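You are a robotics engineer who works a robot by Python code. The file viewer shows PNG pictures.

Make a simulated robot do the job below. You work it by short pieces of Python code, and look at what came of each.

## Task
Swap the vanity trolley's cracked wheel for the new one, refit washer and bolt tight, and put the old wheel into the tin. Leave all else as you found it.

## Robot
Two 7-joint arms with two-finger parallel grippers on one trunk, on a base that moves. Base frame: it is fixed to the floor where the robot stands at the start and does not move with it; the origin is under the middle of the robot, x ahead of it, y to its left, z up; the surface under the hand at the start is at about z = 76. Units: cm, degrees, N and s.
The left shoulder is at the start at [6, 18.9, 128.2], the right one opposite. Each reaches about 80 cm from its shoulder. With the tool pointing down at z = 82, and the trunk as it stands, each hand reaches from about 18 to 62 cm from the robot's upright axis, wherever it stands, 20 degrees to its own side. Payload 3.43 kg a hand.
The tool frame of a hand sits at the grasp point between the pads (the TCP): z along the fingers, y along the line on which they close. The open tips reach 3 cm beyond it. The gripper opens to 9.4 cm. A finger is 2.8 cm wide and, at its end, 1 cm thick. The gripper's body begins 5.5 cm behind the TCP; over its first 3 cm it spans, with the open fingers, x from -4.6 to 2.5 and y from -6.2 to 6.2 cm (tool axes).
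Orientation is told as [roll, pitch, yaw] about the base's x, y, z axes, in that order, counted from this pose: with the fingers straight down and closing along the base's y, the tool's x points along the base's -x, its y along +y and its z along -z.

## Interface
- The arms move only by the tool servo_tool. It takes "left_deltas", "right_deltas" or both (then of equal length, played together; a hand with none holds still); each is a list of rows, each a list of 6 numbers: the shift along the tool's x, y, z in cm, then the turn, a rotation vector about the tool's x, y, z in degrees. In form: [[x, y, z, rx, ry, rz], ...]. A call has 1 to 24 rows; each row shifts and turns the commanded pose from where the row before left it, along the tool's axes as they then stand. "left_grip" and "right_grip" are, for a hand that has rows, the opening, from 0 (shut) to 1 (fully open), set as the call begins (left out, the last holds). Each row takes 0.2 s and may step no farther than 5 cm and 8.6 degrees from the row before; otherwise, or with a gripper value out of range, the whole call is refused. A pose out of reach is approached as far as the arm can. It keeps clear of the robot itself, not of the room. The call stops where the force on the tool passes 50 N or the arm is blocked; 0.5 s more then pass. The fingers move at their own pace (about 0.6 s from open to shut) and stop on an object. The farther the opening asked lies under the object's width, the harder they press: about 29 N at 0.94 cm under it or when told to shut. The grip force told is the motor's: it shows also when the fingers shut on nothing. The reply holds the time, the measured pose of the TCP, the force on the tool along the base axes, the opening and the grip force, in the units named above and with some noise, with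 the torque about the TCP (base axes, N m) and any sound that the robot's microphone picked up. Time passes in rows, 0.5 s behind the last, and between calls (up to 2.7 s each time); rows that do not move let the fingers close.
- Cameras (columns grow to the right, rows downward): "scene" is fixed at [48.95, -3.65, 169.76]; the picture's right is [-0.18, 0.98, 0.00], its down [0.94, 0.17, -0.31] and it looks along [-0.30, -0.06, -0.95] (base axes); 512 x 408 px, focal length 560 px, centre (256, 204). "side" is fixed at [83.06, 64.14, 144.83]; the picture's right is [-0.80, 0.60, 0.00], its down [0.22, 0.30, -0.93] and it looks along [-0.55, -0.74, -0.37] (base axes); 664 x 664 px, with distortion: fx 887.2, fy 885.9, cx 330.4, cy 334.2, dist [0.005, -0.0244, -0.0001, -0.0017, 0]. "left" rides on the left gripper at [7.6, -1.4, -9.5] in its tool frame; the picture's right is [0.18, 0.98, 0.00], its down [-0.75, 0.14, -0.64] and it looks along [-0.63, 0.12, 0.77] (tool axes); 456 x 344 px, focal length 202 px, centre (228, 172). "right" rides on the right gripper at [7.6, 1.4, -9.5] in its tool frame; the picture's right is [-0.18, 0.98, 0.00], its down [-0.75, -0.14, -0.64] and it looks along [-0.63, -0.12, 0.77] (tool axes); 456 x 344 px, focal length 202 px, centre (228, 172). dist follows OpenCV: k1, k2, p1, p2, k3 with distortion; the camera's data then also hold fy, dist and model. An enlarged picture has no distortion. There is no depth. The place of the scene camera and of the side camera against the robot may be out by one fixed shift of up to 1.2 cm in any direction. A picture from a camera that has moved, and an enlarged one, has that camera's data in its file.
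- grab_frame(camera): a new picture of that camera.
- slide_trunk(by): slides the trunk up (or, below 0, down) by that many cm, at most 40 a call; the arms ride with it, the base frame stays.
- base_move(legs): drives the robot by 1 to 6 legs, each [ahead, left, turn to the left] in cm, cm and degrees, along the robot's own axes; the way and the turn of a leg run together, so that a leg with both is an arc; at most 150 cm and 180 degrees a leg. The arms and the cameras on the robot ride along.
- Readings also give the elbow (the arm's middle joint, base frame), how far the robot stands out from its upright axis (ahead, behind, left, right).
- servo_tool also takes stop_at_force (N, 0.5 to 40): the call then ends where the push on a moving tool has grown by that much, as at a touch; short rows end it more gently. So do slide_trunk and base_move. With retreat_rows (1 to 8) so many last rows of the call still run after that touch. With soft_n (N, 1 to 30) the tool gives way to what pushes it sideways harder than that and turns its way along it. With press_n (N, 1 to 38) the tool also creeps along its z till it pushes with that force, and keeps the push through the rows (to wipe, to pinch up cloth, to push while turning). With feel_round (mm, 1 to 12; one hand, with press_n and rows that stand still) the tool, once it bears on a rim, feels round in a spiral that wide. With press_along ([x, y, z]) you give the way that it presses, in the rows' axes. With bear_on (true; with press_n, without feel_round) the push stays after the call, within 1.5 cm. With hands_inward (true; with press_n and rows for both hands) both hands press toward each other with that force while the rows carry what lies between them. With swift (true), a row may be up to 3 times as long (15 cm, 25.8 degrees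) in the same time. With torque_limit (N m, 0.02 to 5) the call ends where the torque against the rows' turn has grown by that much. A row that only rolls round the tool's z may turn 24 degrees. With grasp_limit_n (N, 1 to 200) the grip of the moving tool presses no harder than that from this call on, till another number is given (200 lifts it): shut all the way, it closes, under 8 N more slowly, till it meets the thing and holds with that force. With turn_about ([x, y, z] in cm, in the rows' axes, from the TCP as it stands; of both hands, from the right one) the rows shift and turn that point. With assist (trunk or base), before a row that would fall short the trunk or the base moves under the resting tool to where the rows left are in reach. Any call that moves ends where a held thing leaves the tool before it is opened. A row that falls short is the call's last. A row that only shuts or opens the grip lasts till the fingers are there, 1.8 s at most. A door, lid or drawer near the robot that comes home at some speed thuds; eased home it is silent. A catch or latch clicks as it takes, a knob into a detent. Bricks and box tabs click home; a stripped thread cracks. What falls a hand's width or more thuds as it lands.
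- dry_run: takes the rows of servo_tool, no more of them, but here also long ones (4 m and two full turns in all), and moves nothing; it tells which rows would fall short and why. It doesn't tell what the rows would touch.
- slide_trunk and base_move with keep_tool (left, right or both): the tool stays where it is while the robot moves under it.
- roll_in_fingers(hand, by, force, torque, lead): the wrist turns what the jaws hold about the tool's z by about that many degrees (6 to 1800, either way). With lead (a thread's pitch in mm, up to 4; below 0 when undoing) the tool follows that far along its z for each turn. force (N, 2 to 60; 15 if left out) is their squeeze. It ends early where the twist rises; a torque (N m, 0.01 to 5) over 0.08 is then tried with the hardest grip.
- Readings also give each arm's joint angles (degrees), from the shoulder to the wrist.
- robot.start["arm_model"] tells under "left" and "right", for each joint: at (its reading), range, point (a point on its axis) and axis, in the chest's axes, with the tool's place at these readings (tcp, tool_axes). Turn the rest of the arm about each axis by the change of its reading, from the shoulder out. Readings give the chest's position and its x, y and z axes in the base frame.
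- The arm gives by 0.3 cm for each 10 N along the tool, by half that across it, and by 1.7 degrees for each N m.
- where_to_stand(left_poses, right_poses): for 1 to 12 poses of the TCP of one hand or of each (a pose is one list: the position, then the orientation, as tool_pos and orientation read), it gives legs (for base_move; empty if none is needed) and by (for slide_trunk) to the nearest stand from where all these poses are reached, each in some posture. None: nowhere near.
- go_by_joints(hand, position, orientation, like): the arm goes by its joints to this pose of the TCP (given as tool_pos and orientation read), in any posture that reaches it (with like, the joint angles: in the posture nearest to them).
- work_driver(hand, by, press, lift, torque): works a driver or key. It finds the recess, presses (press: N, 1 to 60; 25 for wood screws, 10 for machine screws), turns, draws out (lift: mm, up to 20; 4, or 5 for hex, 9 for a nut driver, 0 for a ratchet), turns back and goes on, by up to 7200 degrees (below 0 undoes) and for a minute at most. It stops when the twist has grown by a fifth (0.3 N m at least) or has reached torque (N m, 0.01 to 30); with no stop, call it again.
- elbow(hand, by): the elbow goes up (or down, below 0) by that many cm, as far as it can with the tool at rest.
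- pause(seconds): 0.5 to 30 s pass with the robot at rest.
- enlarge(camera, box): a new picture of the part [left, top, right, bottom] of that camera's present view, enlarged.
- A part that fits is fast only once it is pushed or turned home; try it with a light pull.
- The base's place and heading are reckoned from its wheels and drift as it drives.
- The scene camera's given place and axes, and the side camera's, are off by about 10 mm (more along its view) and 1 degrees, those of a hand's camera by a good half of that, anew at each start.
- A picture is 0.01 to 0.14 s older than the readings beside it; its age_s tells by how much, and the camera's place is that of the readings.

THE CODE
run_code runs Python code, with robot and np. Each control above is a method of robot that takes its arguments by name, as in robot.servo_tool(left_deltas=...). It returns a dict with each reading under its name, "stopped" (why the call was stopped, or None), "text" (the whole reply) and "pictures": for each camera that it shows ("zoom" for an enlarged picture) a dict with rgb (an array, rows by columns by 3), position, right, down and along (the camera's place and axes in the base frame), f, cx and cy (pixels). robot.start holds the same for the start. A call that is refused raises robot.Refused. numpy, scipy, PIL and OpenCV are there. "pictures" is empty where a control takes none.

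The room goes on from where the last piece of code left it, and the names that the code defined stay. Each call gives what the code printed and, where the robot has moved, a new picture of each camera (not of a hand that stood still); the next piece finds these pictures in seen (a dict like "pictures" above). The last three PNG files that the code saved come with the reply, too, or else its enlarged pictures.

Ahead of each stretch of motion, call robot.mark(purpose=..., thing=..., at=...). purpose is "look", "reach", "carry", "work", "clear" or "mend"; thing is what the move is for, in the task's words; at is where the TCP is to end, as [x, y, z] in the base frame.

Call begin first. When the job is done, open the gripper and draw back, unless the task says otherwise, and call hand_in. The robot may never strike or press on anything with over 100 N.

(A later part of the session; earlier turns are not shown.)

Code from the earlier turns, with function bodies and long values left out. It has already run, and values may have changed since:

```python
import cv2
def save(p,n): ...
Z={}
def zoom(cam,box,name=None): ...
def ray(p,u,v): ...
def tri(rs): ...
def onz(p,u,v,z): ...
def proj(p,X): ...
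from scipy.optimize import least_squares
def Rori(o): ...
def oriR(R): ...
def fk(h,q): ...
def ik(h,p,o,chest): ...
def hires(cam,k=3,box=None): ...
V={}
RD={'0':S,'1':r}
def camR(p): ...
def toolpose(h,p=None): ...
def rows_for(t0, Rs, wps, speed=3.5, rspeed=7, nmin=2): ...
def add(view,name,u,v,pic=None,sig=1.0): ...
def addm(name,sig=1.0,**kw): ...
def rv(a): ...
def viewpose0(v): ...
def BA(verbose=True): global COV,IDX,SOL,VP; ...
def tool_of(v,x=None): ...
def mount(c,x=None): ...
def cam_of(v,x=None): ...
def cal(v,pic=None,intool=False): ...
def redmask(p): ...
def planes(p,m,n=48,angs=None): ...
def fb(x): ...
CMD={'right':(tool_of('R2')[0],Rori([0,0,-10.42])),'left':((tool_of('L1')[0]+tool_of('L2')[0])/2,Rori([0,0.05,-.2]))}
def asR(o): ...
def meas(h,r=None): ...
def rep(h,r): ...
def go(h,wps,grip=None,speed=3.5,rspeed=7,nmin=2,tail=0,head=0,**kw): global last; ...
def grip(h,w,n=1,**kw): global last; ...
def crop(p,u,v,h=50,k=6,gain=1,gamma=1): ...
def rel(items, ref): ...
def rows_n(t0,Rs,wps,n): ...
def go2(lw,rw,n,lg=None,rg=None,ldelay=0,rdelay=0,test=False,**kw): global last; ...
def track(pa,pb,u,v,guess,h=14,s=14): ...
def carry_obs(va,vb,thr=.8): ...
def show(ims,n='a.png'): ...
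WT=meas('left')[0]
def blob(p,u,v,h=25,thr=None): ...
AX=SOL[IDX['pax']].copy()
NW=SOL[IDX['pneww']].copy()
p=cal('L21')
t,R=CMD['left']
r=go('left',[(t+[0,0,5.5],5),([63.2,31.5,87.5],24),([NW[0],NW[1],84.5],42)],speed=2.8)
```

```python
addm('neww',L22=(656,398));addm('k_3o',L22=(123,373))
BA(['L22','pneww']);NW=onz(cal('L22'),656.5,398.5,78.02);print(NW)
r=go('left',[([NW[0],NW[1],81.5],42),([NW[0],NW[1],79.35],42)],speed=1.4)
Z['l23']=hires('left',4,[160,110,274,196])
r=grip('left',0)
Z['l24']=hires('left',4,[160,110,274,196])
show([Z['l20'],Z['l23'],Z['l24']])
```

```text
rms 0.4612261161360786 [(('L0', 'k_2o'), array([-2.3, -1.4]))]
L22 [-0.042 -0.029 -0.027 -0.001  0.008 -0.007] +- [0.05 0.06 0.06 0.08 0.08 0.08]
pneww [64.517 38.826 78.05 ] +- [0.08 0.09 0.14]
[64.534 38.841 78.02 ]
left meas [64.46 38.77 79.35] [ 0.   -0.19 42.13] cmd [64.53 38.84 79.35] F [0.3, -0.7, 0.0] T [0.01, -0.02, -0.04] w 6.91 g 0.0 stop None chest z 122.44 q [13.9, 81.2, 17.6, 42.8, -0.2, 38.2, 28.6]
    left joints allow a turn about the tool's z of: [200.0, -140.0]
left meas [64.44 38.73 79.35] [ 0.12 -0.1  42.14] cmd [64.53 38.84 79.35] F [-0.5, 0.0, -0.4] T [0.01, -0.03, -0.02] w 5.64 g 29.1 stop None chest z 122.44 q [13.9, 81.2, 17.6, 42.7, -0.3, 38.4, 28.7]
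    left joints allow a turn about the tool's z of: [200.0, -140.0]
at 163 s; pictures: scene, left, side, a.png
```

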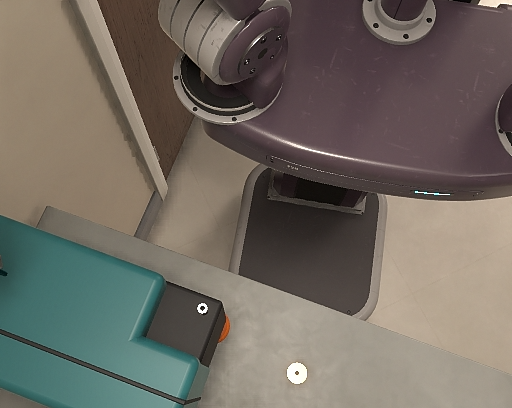

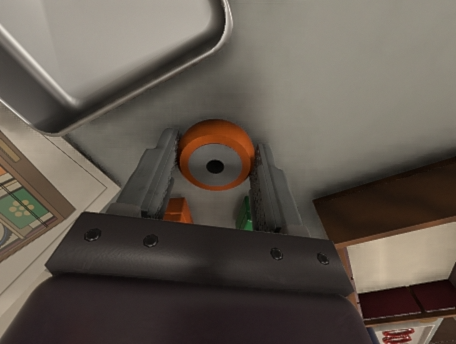

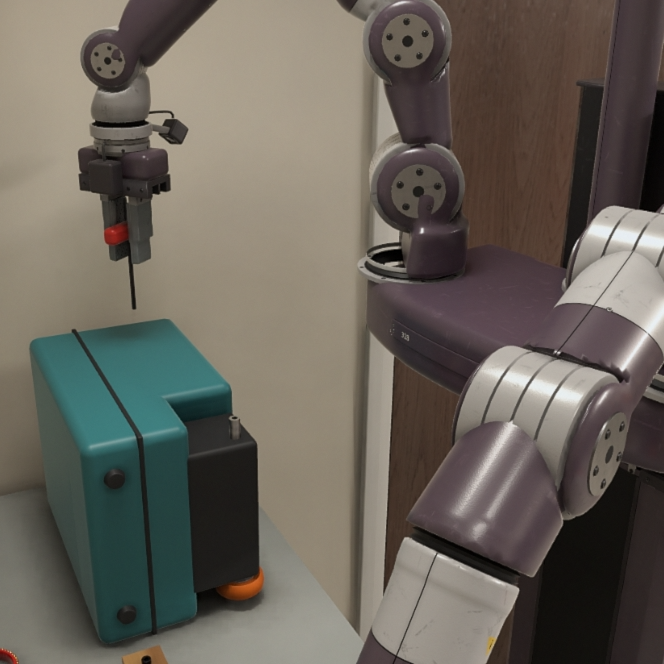

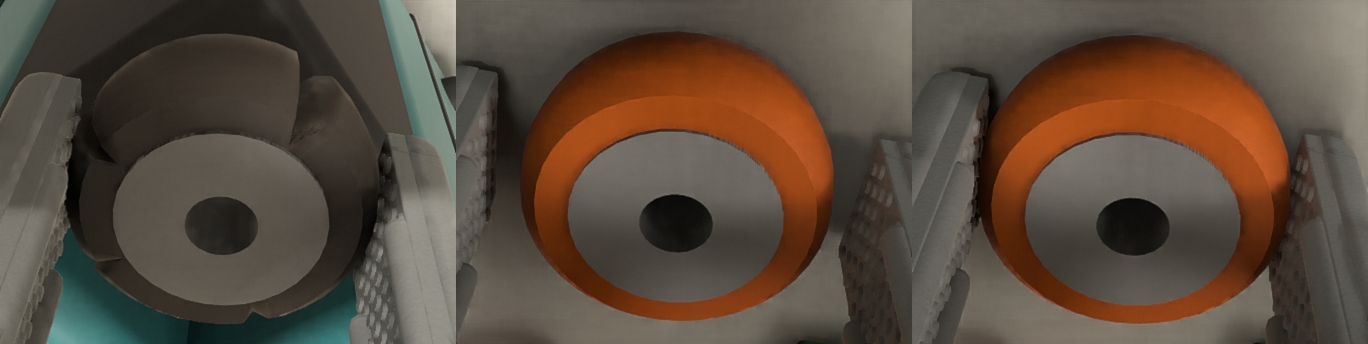

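```python
robot.mark(purpose='carry',thing='new wheel',at=[AX[0],AX[1],100.8])
t,R=CMD['left']
r=go('left',[(t+[-.2,-.2,6],38),([54,19,101],-8),([43.5,-5,107],-50),([AX[0],AX[1],105.2],-55)],speed=4.4,rspeed=8.2)
r=go('left',[([AX[0]+.03,AX[1]+.02,103.55],-55)],speed=.6,tail=1)
RD['25']=r;V['L25']=hires('left');Z['l25']=hires('left',4,[160,110,274,196]);Z['d25']=zoom('side',[180,350,290,460]);Z['r25']=hires('right',6,[345,105,421,162])
show([Z['d20'],Z['d25']]);show([Z['l20'],Z['l25'],Z['r25']],'b.png')
```

```text
left meas [ 41.1   -9.95 105.13] [  0.18   0.18 -54.78] cmd [ 41.15  -9.69 105.2 ] F [-0.3, 0.3, -0.8] T [0.01, 0.0, 0.02] w 5.64 g 28.5 stop None chest z 122.41 q [-54.6, 30.5, 25.0, 78.9, -0.2, 45.7, 0.3]
    left joints allow a turn about the tool's z of: [170.0, -170.0]
left meas [ 41.35  -9.93 103.46] [  0.11   0.15 -54.75] cmd [ 41.18  -9.67 103.55] F [0.3, 0.0, -0.5] T [0.01, -0.02, 0.08] w 5.64 g 29.3 stop None chest z 122.41 q [-54.5, 32.3, 25.8, 78.3, -0.2, 43.6, 0.1]
    left joints allow a turn about the tool's z of: [170.0, -170.0]
at 168 s; pictures: scene, left, side, a.png, b.png
```

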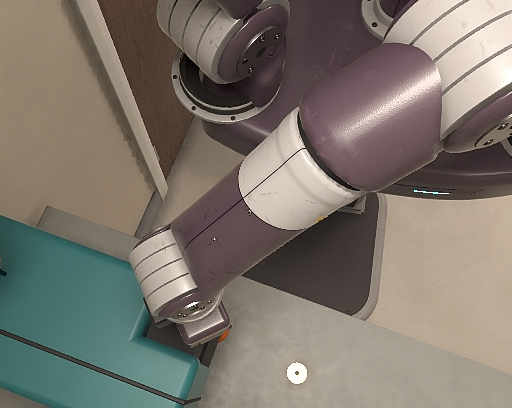

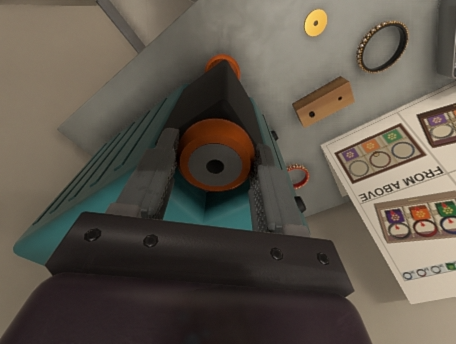

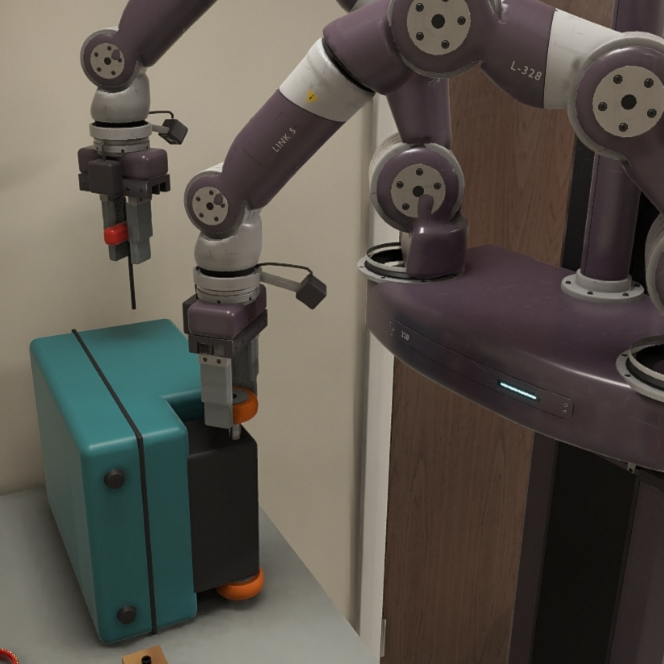

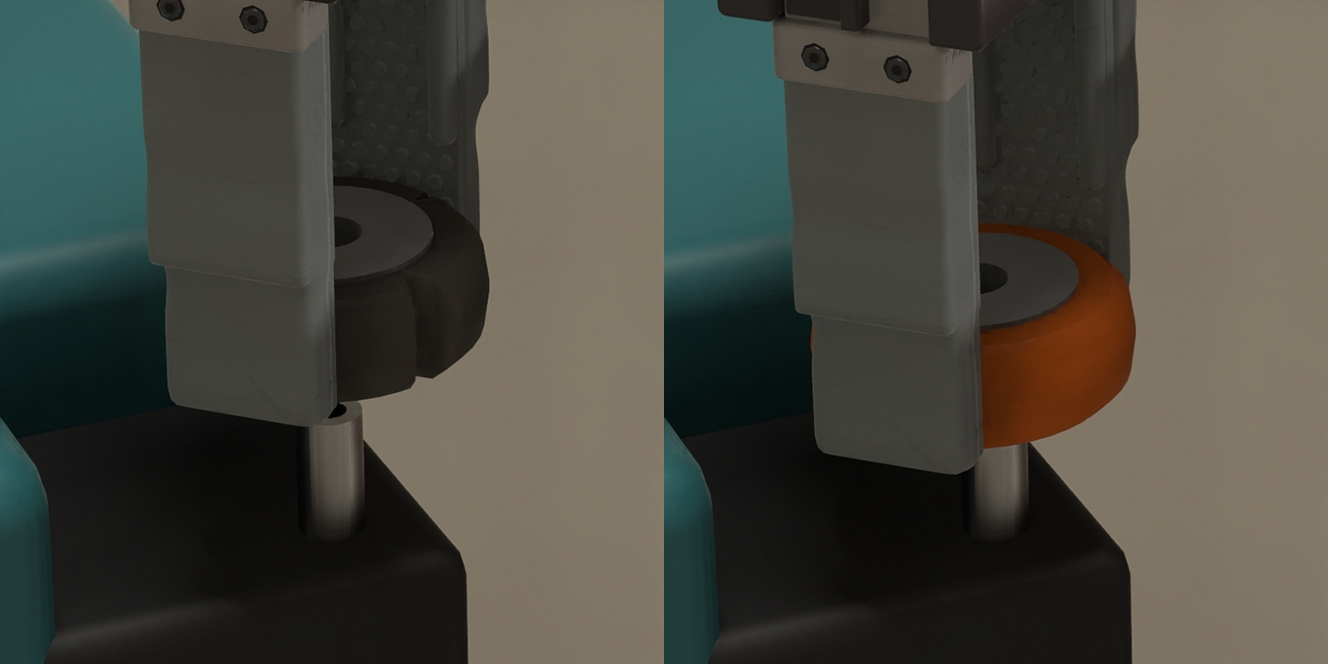

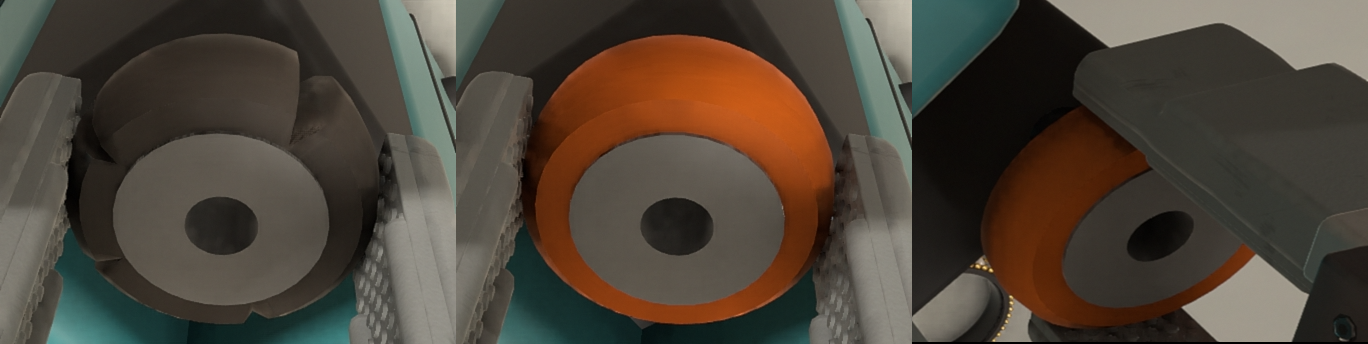

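```python
def circfit(p,c0,r0,nrm=(0,0,1),angs=None,w=8,sign=0,free_r=False,it=3):
    # fit image offset of a projected circle to edges; returns pixel of the circle's centre
    g=cv2.GaussianBlur(p['rgb'].astype(np.float32),(0,0),1.0)
    angs=np.radians(np.arange(0,360,6) if angs is None else np.array(angs))
    n=np.array(nrm,float);e1=np.cross([0,1,0],n);e1/=np.linalg.norm(e1);e2=np.cross(n,e1)
    C=lambda a:proj(p,c0+r0*(np.outer(np.cos(a),e1)+np.outer(np.sin(a),e2)))
    q=C(angs);tg=C(angs+.01)-C(angs-.01);N=np.c_[tg[:,1],-tg[:,0]];N/=np.linalg.norm(N,axis=1)[:,None];c=proj(p,c0)
    N*=np.sign(((q-c)*N).sum(1))[:,None]
    return g,q,N,c
from scipy.ndimage import map_coordinates
def circle(p,uv,z,r0,nrm=(0,0,1),w=6,keep=None):
    c0=onz(p,*uv,z);sc=0
    for k in range(3):
        g,q,N,c=circfit(p,c0,r0,nrm)
        if keep: m=keep(q);q=q[m];N=N[m]
        s=np.arange(-w,w+.01,.25);X=q[:,None]+N[:,None]*s[None,:,None]-.5
        v=np.stack([map_coordinates(g[...,i],[X[...,1],X[...,0]],order=3,mode='nearest') for i in range(3)],-1)
        d=np.linalg.norm(np.gradient(v,axis=1),axis=-1);o=s[d.argmax(1)]
        A=np.c_[N,((q-c)*N).sum(1)];x=least_squares(lambda x:np.r_[A@x-o,x[2]*30],[0,0,0],loss='cauchy',f_scale=.7)
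        c0=onz(p,*(c+x.x[:2]),z)
    return proj(p,c0),round(r0*(1+x.x[2]),3),round(float(np.median(abs(x.fun))),2)
a=circle(cal('L25',Z['l25']),(221,226.5),102.15,1.9);b=circle(cal('R6',Z['r25']),(248,236),102.15,.65);c=circle(cal('D2',Z['d25']),(308.5,277),102.15,1.9,keep=lambda q:q[:,0]>322);print(a,b,c)
print('old',circle(cal('L20',Z['l20']),(221,226.5),103.0,1.9),circle(cal('L25',Z['l25']),(221,226.5),102.15,.65))
add('L25','nw25',*a[0],Z['l25'],1);add('R6','nw25',*b[0],Z['r25'],1.5);add('D2','nw25',*c[0],Z['d25'],2)
add('D2',('g','L25','fs',-1,1),151.5,58,Z['d25'],2);add('D2',('g','L25','fs',1,1),234,70,Z['d25'],2);print(carry_obs('L18','L25'))
BA(['L25','pax','pnw25']);AX=SOL[IDX['pax']].copy();print('bore - axle',SOL[IDX['pnw25']]-AX,tool_of('L25')[0])
print('ax',circle(cal('R6',Z['r16']),(198.4,176.7),AX[2],.31),proj(cal('R6',Z['r16']),AX),circle(cal('D2',Z['d21']),(328.5,410),AX[2],.31),proj(cal('D2',Z['d21']),AX))
```

```text
(array([221.211, 227.339]), np.float64(1.907), 0.22) (array([248.15 , 236.648]), np.float64(0.647), 0.09) (array([309.368, 278.384]), np.float64(1.878), 0.11)
old (array([221.431, 226.676]), np.float64(1.916), 0.17) (array([221.082, 227.447]), np.float64(0.649), 0.06)
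9
rms 0.47173146615903183 [(('L0', 'k_2o'), array([-2.3, -1.4]))]
L25 [-0.054  0.001 -0.008  0.008 -0.008  0.033] +- [0.03 0.04 0.03 0.06 0.06 0.07]
pax [41.157 -9.68  99.655] +- [0.03 0.03 0.09]
pnw25 [ 41.317  -9.975 102.212] +- [0.03 0.04 0.09]
bore - axle [ 0.16  -0.295  2.557] [ 41.296  -9.928 103.452]
ax (array([198.288, 176.785]), np.float64(0.309), 0.14) [197.529 176.173] (array([328.783, 410.118]), np.float64(0.314), 0.11) [329.219 409.864]
at 168 s; pictures: none, as the robot has not moved
```

```python
t,R=CMD['left']
r=go('left',[(t+[-.13,.26,-.25],R)],nmin=3,tail=1)
def bore_off(z,ur,ud):
    zr=hires('right',6,[345,105,421,162]);zd=zoom('side',[180,350,290,460]);pr,pd=cal('R6',zr),cal('D2',zd);X=np.r_[AX[:2],z]
    b=circle(pr,proj(pr,X),z,.65,w=9);c=circle(pd,proj(pd,X),z,1.89,w=9,keep=lambda q:q[:,0]>345)
    x,e=tri([ray(pr,*(b[0]-[.7,.6])),ray(pd,*(c[0]-[-.4,.3]))]);print(b,c,'offset',x-AX,e);show([zd,zr]);return x-AX
off=bore_off(101.96,0,0)
```

```text
left meas [ 41.09  -9.63 103.22] [  0.12   0.14 -54.76] cmd [ 41.05  -9.41 103.3 ] F [-0.7, 0.0, -0.1] T [0.0, -0.01, -0.02] w 5.64 g 29.5 stop None chest z 122.41 q [-54.4, 31.8, 26.4, 79.1, -0.1, 42.7, 0.0]
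    left joints allow a turn about the tool's z of: [170.0, -170.0]
(array([259.717, 229.664]), np.float64(0.646), 0.12) (array([327.726, 294.323]), np.float64(1.875), 0.12) offset [-0.024  0.02   2.323] [0.01, 0.01]
at 169 s; pictures: scene, left, side, a.png
```

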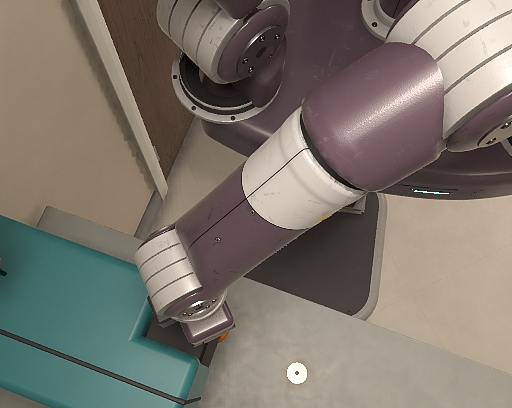

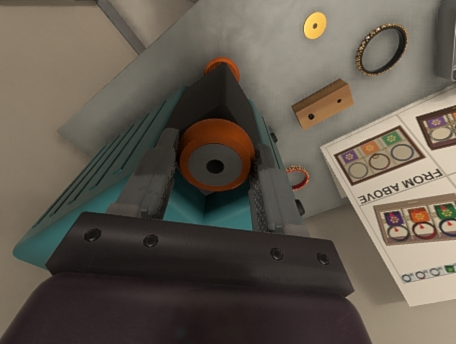

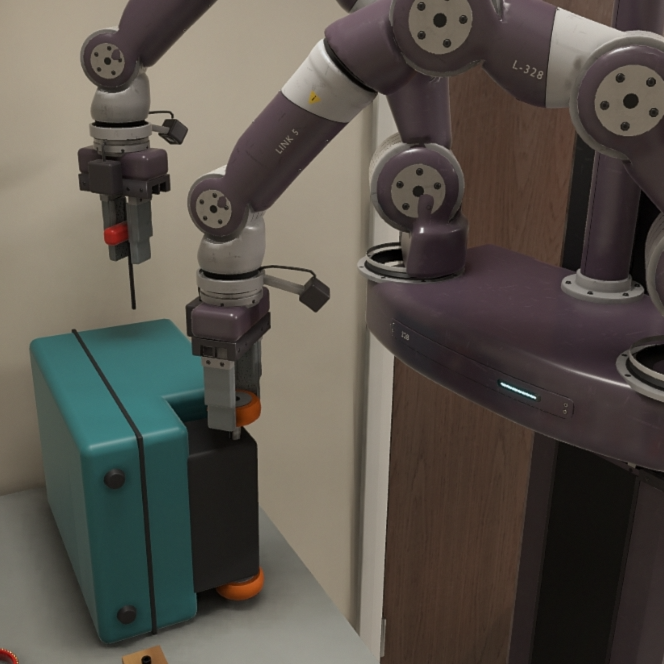

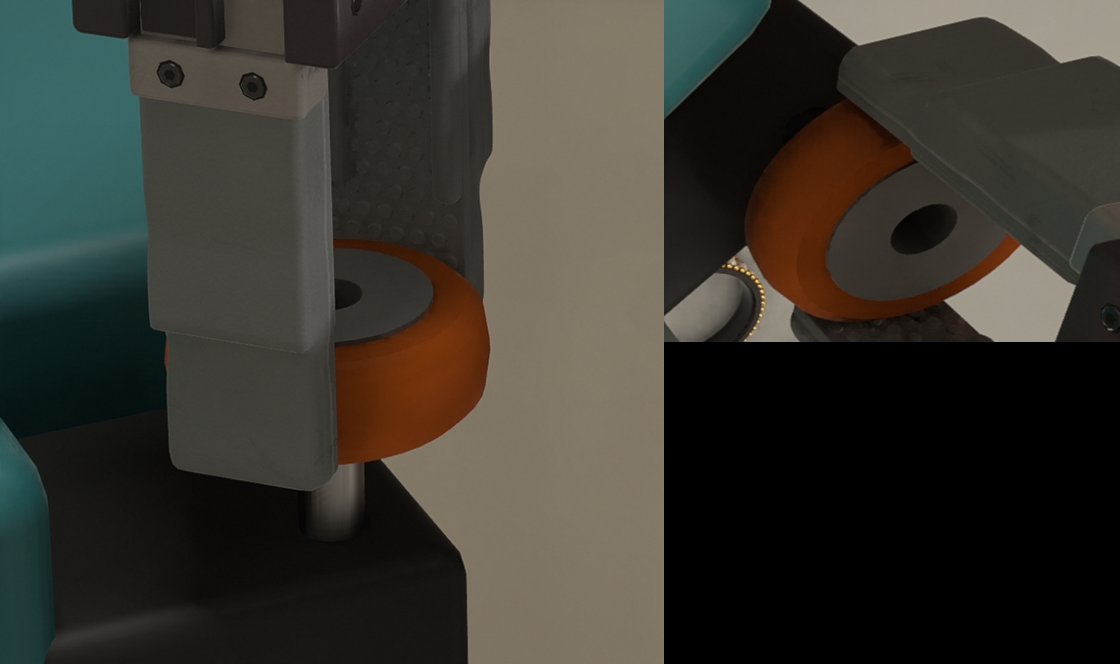

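```python
t,R=CMD['left']
r=go('left',[(t+[0,0,-2.8],R)],speed=.3,stop_at_force=6,soft_n=2)
Z['l26']=hires('left',4,[160,110,274,196]);Z['d26']=zoom('side',[180,350,290,460]);Z['r26']=hires('right',6,[345,105,421,162])
show([Z['d19'],Z['d26']]);show([Z['l19'],Z['l26'],Z['r26']],'b.png')
```

```text
left meas [ 41.17  -9.72 100.7 ] [  0.06  -0.12 -54.7 ] cmd [ 41.17  -9.72 100.7 ] F [1.0, 0.3, 0.9] T [0.0, 0.02, 0.01] w 5.64 g 28.6 stop stopped in row 12 (left hand): the force on the tool changed by as much as was asked; the commanded pose now lies on the row's line, as far along as the tool got chest z 122.4 q [-54.4, 34.4, 27.6, 78.2, -0.1, 39.6, 0.0]
    left joints allow a turn about the tool's z of: [170.0, -170.0]
    stopped in row 12 (left hand): the force on the tool changed by as much as was asked; the commanded pose now lies on the row's line, as far along as the tool got
at 172 s; pictures: scene, left, side, a.png, b.png
```

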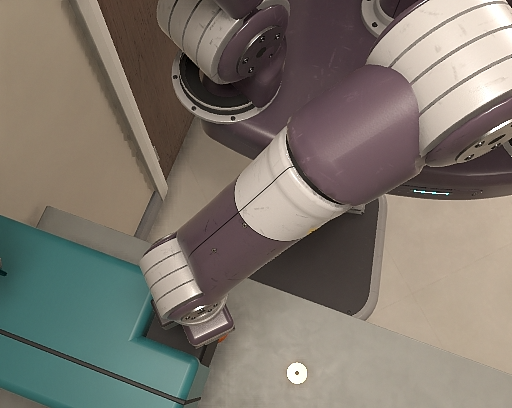

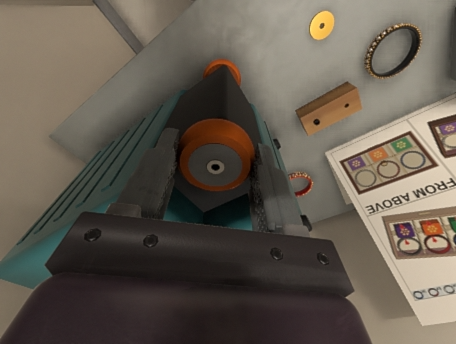

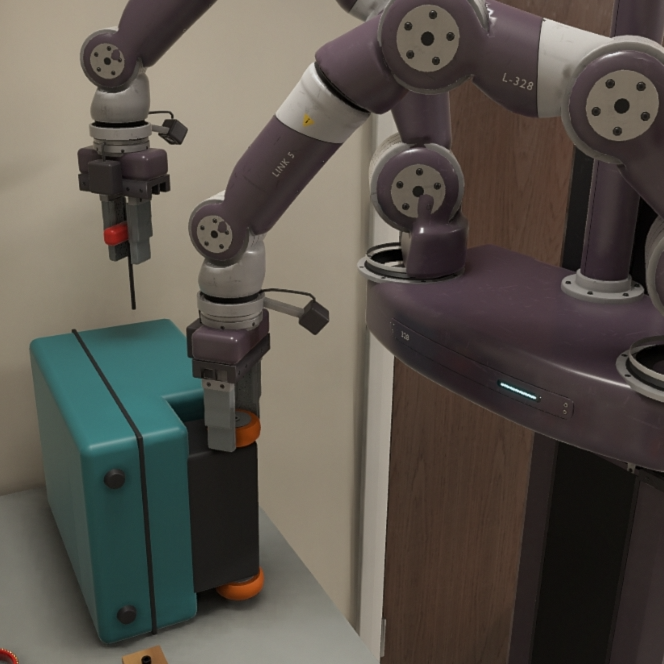

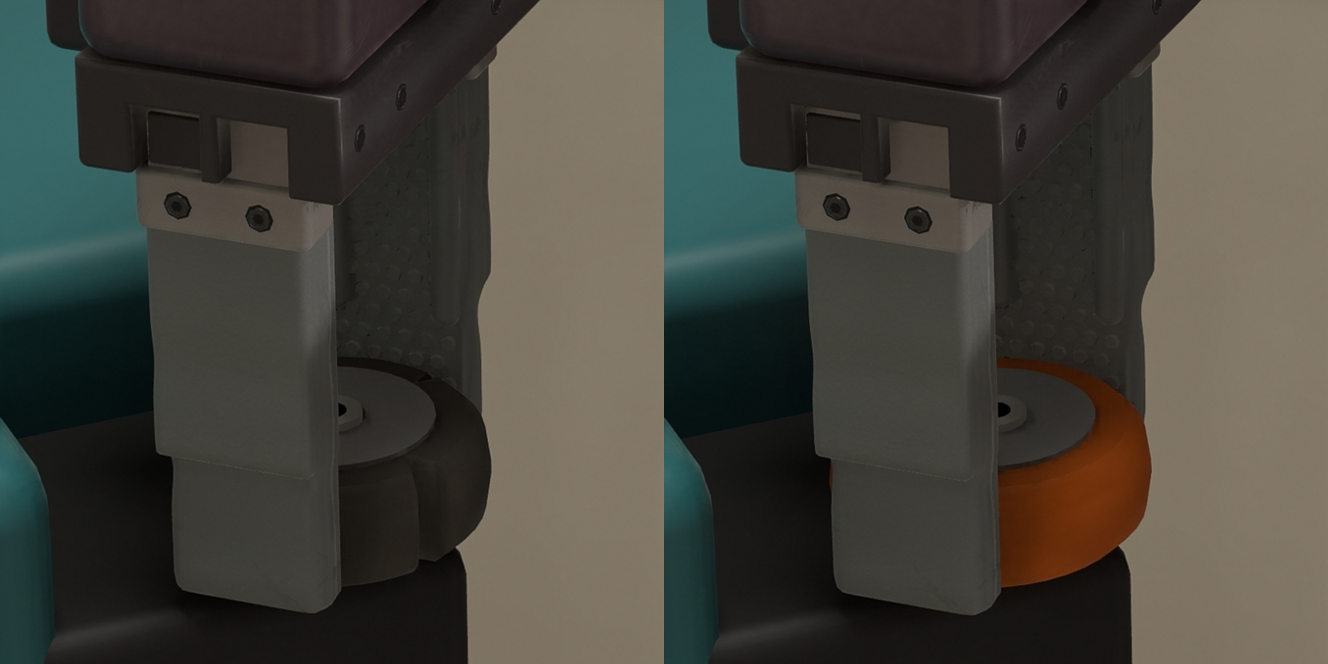

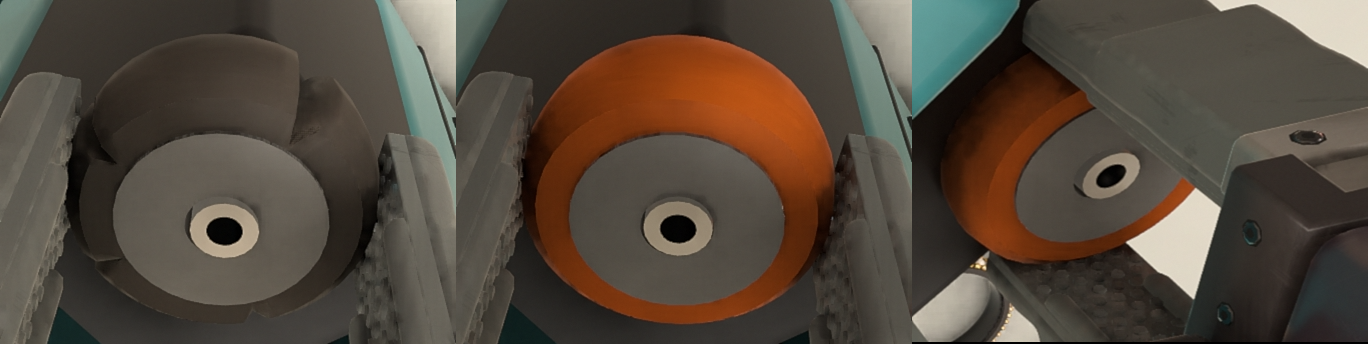

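```python
robot.mark(purpose='clear',thing='new wheel',at=[AX[0],AX[1],105])
grip('left',6.9)
t,R=CMD['left'];CMD['left']=(t,Rori([.1,.05,-54.75]))
W2=onz(cal('L25'),*blob(V['L25'],948,68,h=12),76.4);print(W2,WT)
robot.mark(purpose='reach',thing='washer',at=list(WT))
r=go('left',[(t+[0,0,3.6],-55),([42.5,-5,106],-53),([45.5,4,99],-48),([WT[0],WT[1],87],-45),([WT[0],WT[1],80.2],-45)],speed=3)
RD['27']=r;V['L27']=robot.grab_frame(camera='left')['pictures']['left'];Z['l27']=hires('left',4,[160,110,274,196])
pt=cal('L27',Z['l27'],True);zt=meas('left')[0][2]-76.4
a=circle(pt,proj(pt,[0,0,zt]),zt,1.6,w=10);print(a,onz(pt,*a[0],zt));show([Z['l27']])
```

```text
left meas [ 41.15  -9.77 100.71] [  0.06  -0.03 -54.71] cmd [ 41.17  -9.72 100.7 ] F [0.0, -0.8, 0.1] T [-0.02, 0.03, 0.04] w 6.88 g 0.0 stop None chest z 122.41 q [-54.5, 34.5, 27.5, 78.1, 0.0, 39.7, 0.0]
    left joints allow a turn about the tool's z of: [170.0, -170.0]
[46.01   4.968 76.4  ] [46.054  5.085 78.986]
left meas [46.1   4.99 80.13] [ -0.02  -0.05 -45.22] cmd [46.05  5.09 80.2 ] F [0.0, 0.1, 0.0] T [-0.02, 0.0, 0.0] w 6.88 g 0.1 stop None chest z 122.41 q [-34.9, 55.4, 40.1, 72.4, 0.4, 11.9, -10.4]
    left joints allow a turn about the tool's z of: [160.0, -180.0]
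(array([220.839, 145.206]), np.float64(1.596), 0.19) [ 0.06  -0.153  3.726]
at 177 s; pictures: scene, left, side, a.png
```

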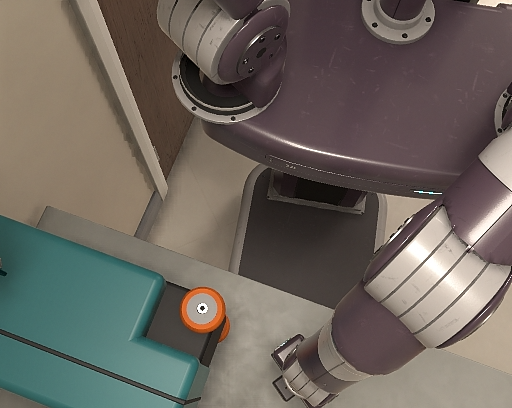

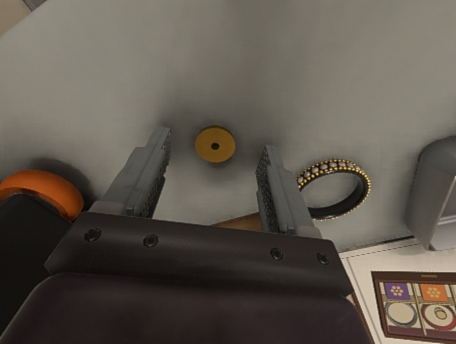

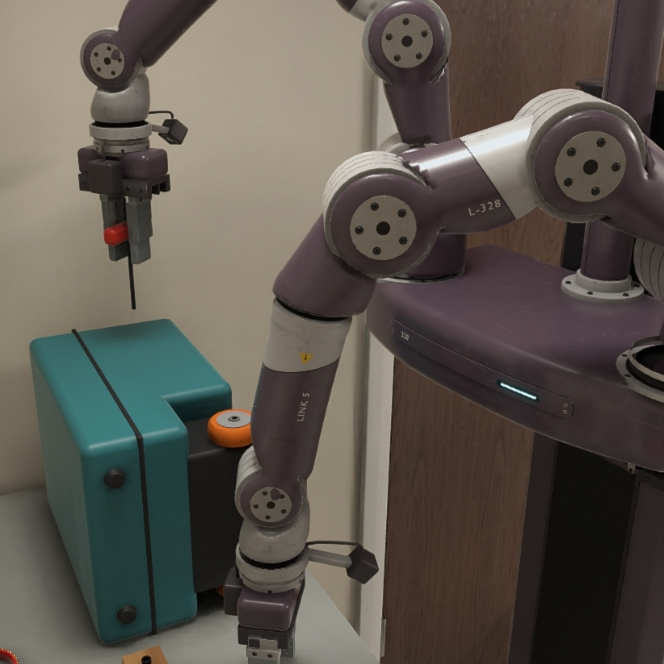

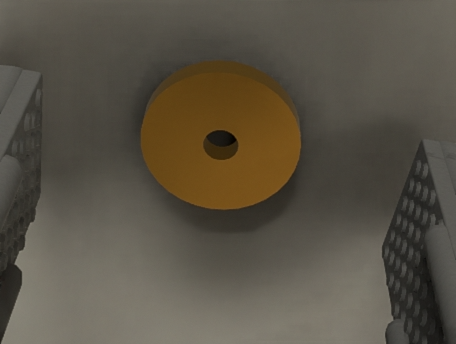

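```python
t,R=CMD['left']
go('left',[(t+R@np.array([.06,-.15,1.12]),R)],grip=4.2,speed=.3,stop_at_force=4)
r=grip('left',0,grasp_limit_n=20)
Z['l28']=hires('left',4,[160,110,274,196])
robot.mark(purpose='carry',thing='washer',at=[AX[0],AX[1],102.75])
if 2.8<r['left_gripper_width']<3.4:
    t,R=CMD['left']
    go('left',[(t+[0,0,6],-45),([45.5,3.5,100],-45),([42.5,-5.5,106.5],-45),([AX[0],AX[1],104.6],-45)],speed=2.8)
    r=go('left',[([AX[0],AX[1],103.2],-45)],speed=.5,tail=1)
    RD['29']=r;V['L29']=robot.grab_frame(camera='left')['pictures']['left'];Z['l29']=hires('left',4,[160,110,274,196]);Z['d29']=zoom('side',[180,350,290,460]);Z['r29']=hires('right',6,[345,105,421,162])
    show([Z['l28'],Z['l29'],Z['r29']]);show([Z['d29']],'b.png')
```

```text
left meas [46.02  4.89 79.07] [ -0.03   0.03 -45.22] cmd [45.91  5.02 79.08] F [-0.1, 0.8, 0.2] T [-0.01, 0.01, 0.01] w 4.18 g 0.1 stop None chest z 122.41 q [-35.2, 57.6, 39.8, 70.8, 0.3, 11.7, -10.0]
    left joints allow a turn about the tool's z of: [160.0, -180.0]
left meas [45.93  4.92 79.17] [ -0.26  -0.12 -45.2 ] cmd [45.91  5.02 79.08] F [0.0, -0.1, 0.2] T [-0.01, 0.0, -0.01] w 3.03 g 19.6 stop None chest z 122.41 q [-35.1, 57.3, 40.0, 71.1, 1.5, 11.4, -11.4]
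    left joints allow a turn about the tool's z of: [160.0, -180.0]
left meas [ 41.18  -9.68 104.66] [ -0.28  -0.12 -45.17] cmd [ 41.16  -9.68 104.6 ] F [0.3, -0.6, -0.1] T [0.0, -0.02, 0.0] w 3.03 g 19.1 stop None chest z 122.41 q [-54.3, 30.6, 25.7, 79.4, 0.4, 44.1, 9.0]
    left joints allow a turn about the tool's z of: [180.0, -160.0]
left meas [ 41.27  -9.61 103.23] [ -0.3   -0.16 -45.15] cmd [ 41.16  -9.68 103.2 ] F [-0.3, -0.8, -0.5] T [0.0, 0.03, -0.02] w 3.03 g 19.4 stop None chest z 122.41 q [-54.2, 31.8, 26.5, 79.2, 0.4, 42.3, 8.9]
    left joints allow a turn about the tool's z of: [180.0, -160.0]
at 184 s; pictures: scene, left, side, a.png, b.png
```

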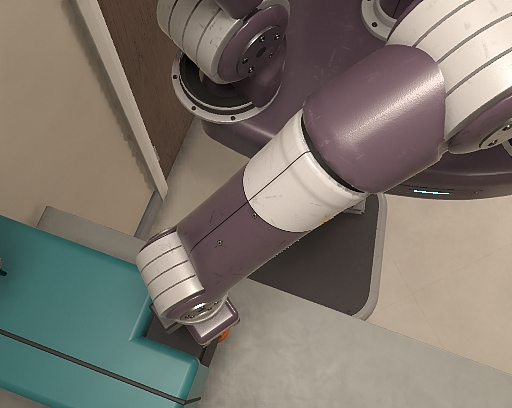

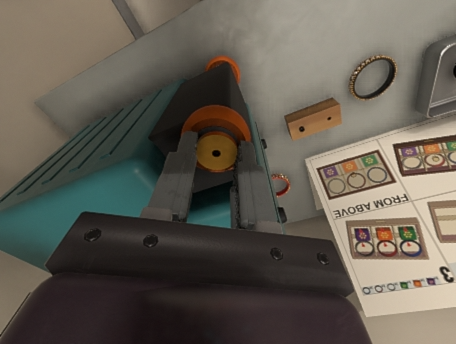

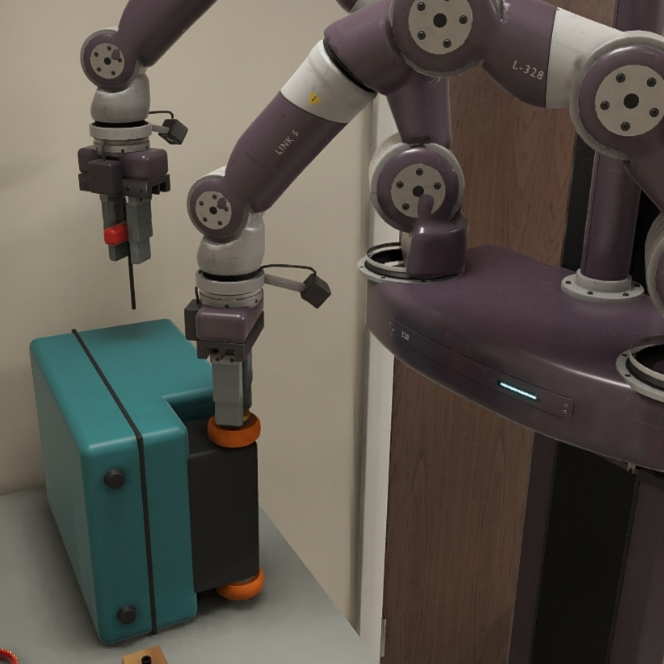

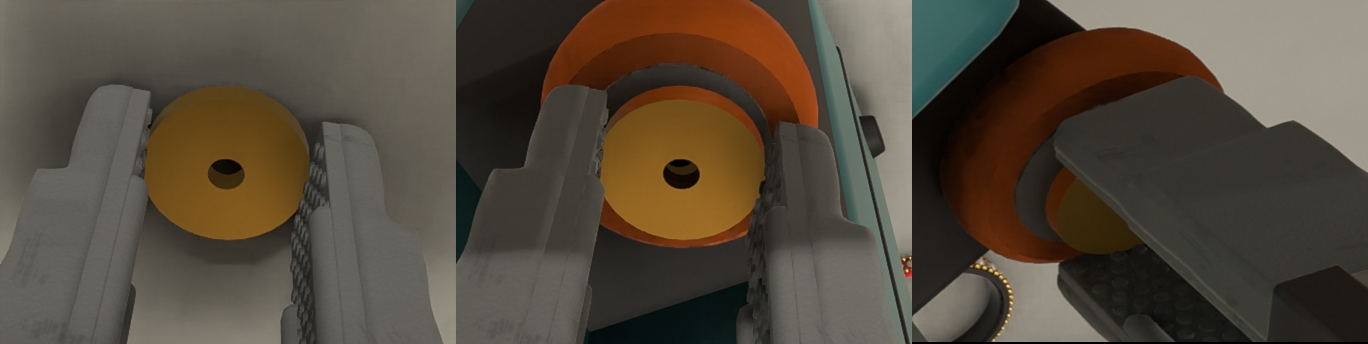

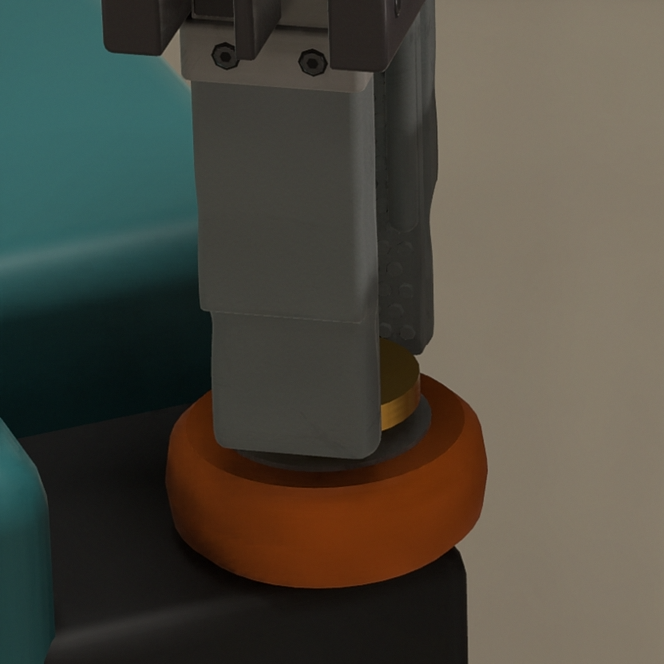

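```python
V['L29']=hires('left');print(carry_obs('L6','L29'))
add('D2',('g','L29','fs',-1,1),226,56.5,Z['d29'],2);add('D2',('g','L29','fs',1,1),313.5,63,Z['d29'],2)
pl,pr,pd=cal('L29',Z['l29']),cal('R6',Z['r29']),cal('D2',Z['d29'])
# hub of the new wheel, as it lies now
hd=circle(pd,(325,421),99.45,1.89,keep=lambda q:(q[:,1]>455)|(q[:,0]>424));print('hub side',hd)
hl=circle(pl,proj(pl,AX-[0,0,.2]),99.45,1.9,w=5,keep=lambda q:(q[:,1]<125)&(q[:,0]>158));print('hub left',hl)
hr=circle(pr,proj(pr,AX-[0,0,.2]),99.45,1.9,w=5,keep=lambda q:(q[:,0]<142));print('hub right',hr)
wl=circle(pl,(225.5,174),100.55,.34);wd=circle(pd,(330,366),100.55,1.6,w=4,keep=lambda q:q[:,0]>384);wr=circle(pr,proj(pr,AX+[0,0,.9]),100.55,1.6,w=6,keep=lambda q:q[:,1]>170+(q[:,0]-150)*.95+6)
print(wl,wd,wr)
x,e=tri([ray(pl,*wl[0]),ray(pd,*wd[0]),ray(pr,*wr[0])]);print(x-AX,e)
print('hub',tri([ray(pl,*hl[0]),ray(pd,*hd[0]),ray(pr,*hr[0])]))
add('L29','w29',*wl[0],Z['l29'],.7);add('D2','w29',*wd[0],Z['d29'],1.5);add('R6','w29',*wr[0],Z['r29'],2)
BA(['L29','pax','pw29']);AX=SOL[IDX['pax']].copy();d=SOL[IDX['pw29']]-AX;t,R=tool_of('L29');print(d,R.T@d,'in tool',R.T@(SOL[IDX['pw29']]-t))
show([crop(Z['l29'],226,170,100,3,1.7),crop(Z['d29'],380,400,100,3,2)])
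```

```text
11
hub side (array([325.469, 421.082]), np.float64(1.906), 0.14)
hub left (array([221.918, 148.595]), np.float64(1.868), 0.22)
hub right (array([192.587, 170.651]), np.float64(1.96), 0.23)
(array([225.421, 174.292]), np.float64(0.343), 0.12) (array([329.244, 372.685]), np.float64(1.609), 0.17) (array([218.896, 196.796]), np.float64(1.549), 0.25)
[0.049 0.088 0.812] [0.02, 0.02, 0.0]
hub (array([41.185, -9.725, 99.448]), [0.03, 0.04, 0.06])
rms 0.4704796327529655 [(('L0', 'k_2o'), array([-2.3, -1.4]))]
L29 [-0.021  0.021 -0.033  0.021  0.021 -0.016] +- [0.03 0.04 0.03 0.06 0.06 0.06]
pax [41.16  -9.681 99.658] +- [0.03 0.03 0.09]
pw29 [ 41.196  -9.579 100.454] +- [0.03 0.04 0.09]
[0.036 0.102 0.795] [ 0.046  0.093 -0.796] in tool [ 0.05  -0.016  2.744]
at 184 s; pictures: a.png
```

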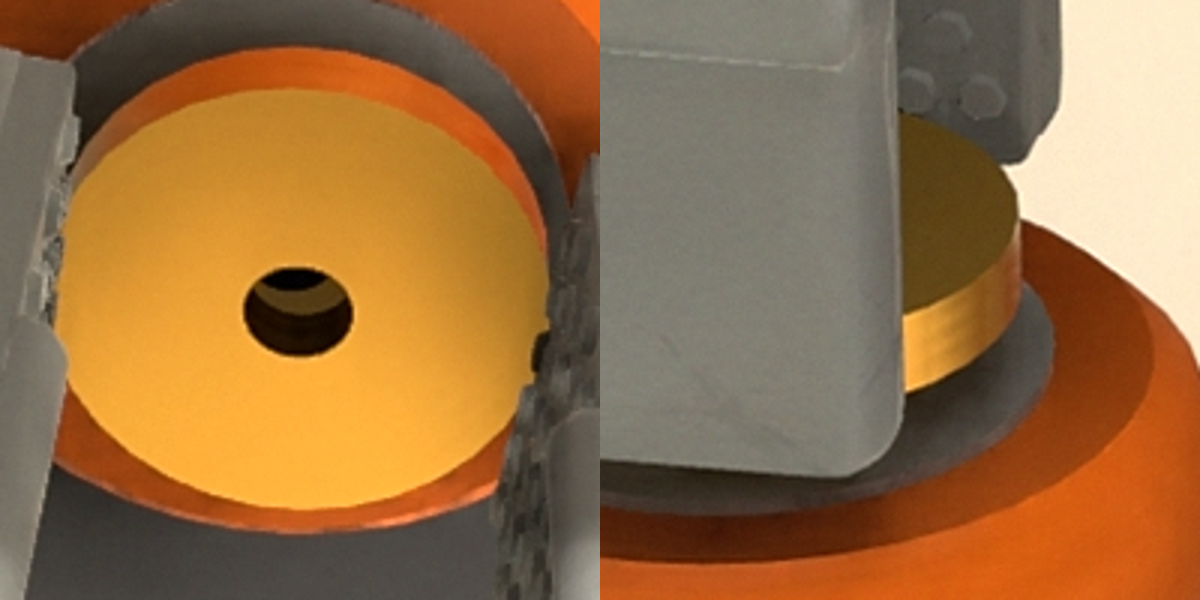

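```python
t,R=CMD['left']
r=go('left',[(t+[-.035,-.08,-.23],R)],nmin=3,tail=1)
def wash_off(z):
    global zl,zd,zr
    zl=hires('left',4,[160,110,274,196]);zd=zoom('side',[180,350,290,460]);zr=hires('right',6,[345,105,421,162])
    # shift of the hand since picture 29, from the side and right cameras
    a,c1=track(Z['d29'],zd,313.5,63,[313,74],h=22,s=22);b,c2=track(Z['r29'],zr,366,125,[360,121],h=22,s=22)
    X=SOL[IDX['pw29']];t29,R29=tool_of('L29');A=t29+R29@[.75,3.2,-4.8];Bp=t29+R29@[1.6,-3,.8]
    J=np.vstack([np.array([proj(p,P0+e*.1)-proj(p,P0) for e in np.eye(3)]).T*10 for p,P0 in ((cal('D2',zd),A),(cal('R6',zr),Bp))])
    dd=np.linalg.lstsq(J,np.r_[a-[313.5,63],b-[366,125]],rcond=None);print('hand moved',dd[0],dd[1],c1,c2,'-> offset',X+dd[0]-AX)
    show([crop(zl,226,174,40,8,1.7),crop(zd,380,400,100,3,2)])
wash_off(100.2)
```

```text
left meas [ 41.28  -9.62 103.06] [ -0.26  -0.15 -45.11] cmd [ 41.12  -9.76 102.97] F [0.4, -0.2, -1.1] T [0.01, 0.01, 0.04] w 3.03 g 19.5 stop None chest z 122.41 q [-54.2, 31.9, 26.5, 79.1, 0.4, 42.2, 9.0]
    left joints allow a turn about the tool's z of: [180.0, -160.0]
hand moved [-0.021 -0.048 -0.104] [0.001] 0.990425 0.99485236 -> offset [0.015 0.055 0.692]
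at 185 s; pictures: scene, side, a.png
```

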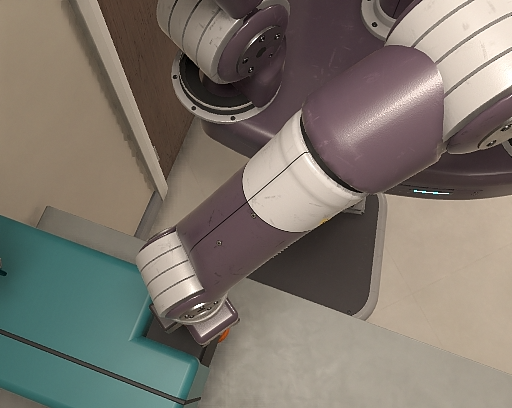

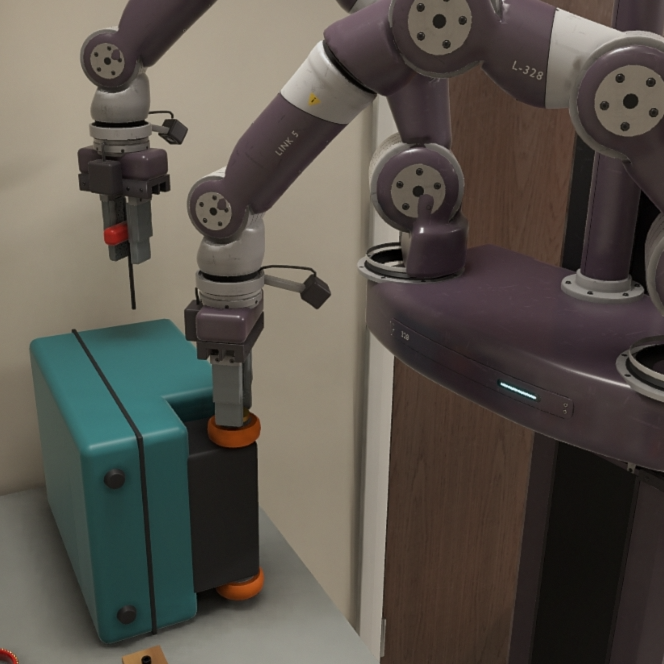

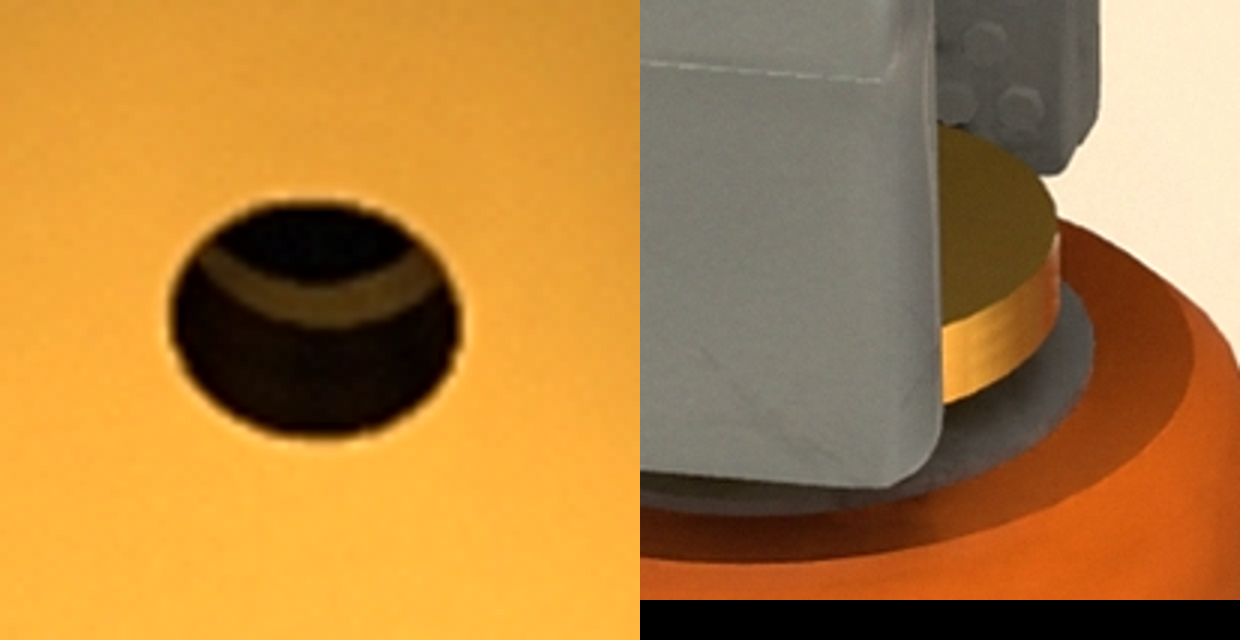

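```python
t,R=CMD['left']
r=go('left',[(t+[-.01,-.04,-.08],R),(t+[-.01,-.04,-.4],R)],speed=.1,stop_at_force=2.5)
wash_off(100.15)
```

```text
left meas [ 41.21  -9.77 102.89] [ -0.28  -0.11 -45.17] cmd [ 41.21  -9.77 102.89] F [0.7, -0.4, 0.0] T [0.02, -0.01, -0.03] w 3.02 g 19.1 stop stopped in row 6 (left hand): the force on the tool changed by as much as was asked; the commanded pose now lies on the row's line, as far along as the tool got chest z 122.4 q [-54.4, 32.2, 26.6, 79.0, 0.4, 42.0, 9.1]
    left joints allow a turn about the tool's z of: [180.0, -160.0]
    stopped in row 6 (left hand): the force on the tool changed by as much as was asked; the commanded pose now lies on the row's line, as far along as the tool got
hand moved [-0.098 -0.153 -0.29 ] [0.222] 0.97882 0.99806625 -> offset [-0.062 -0.05   0.506]
at 186 s; pictures: scene, side, a.png
```

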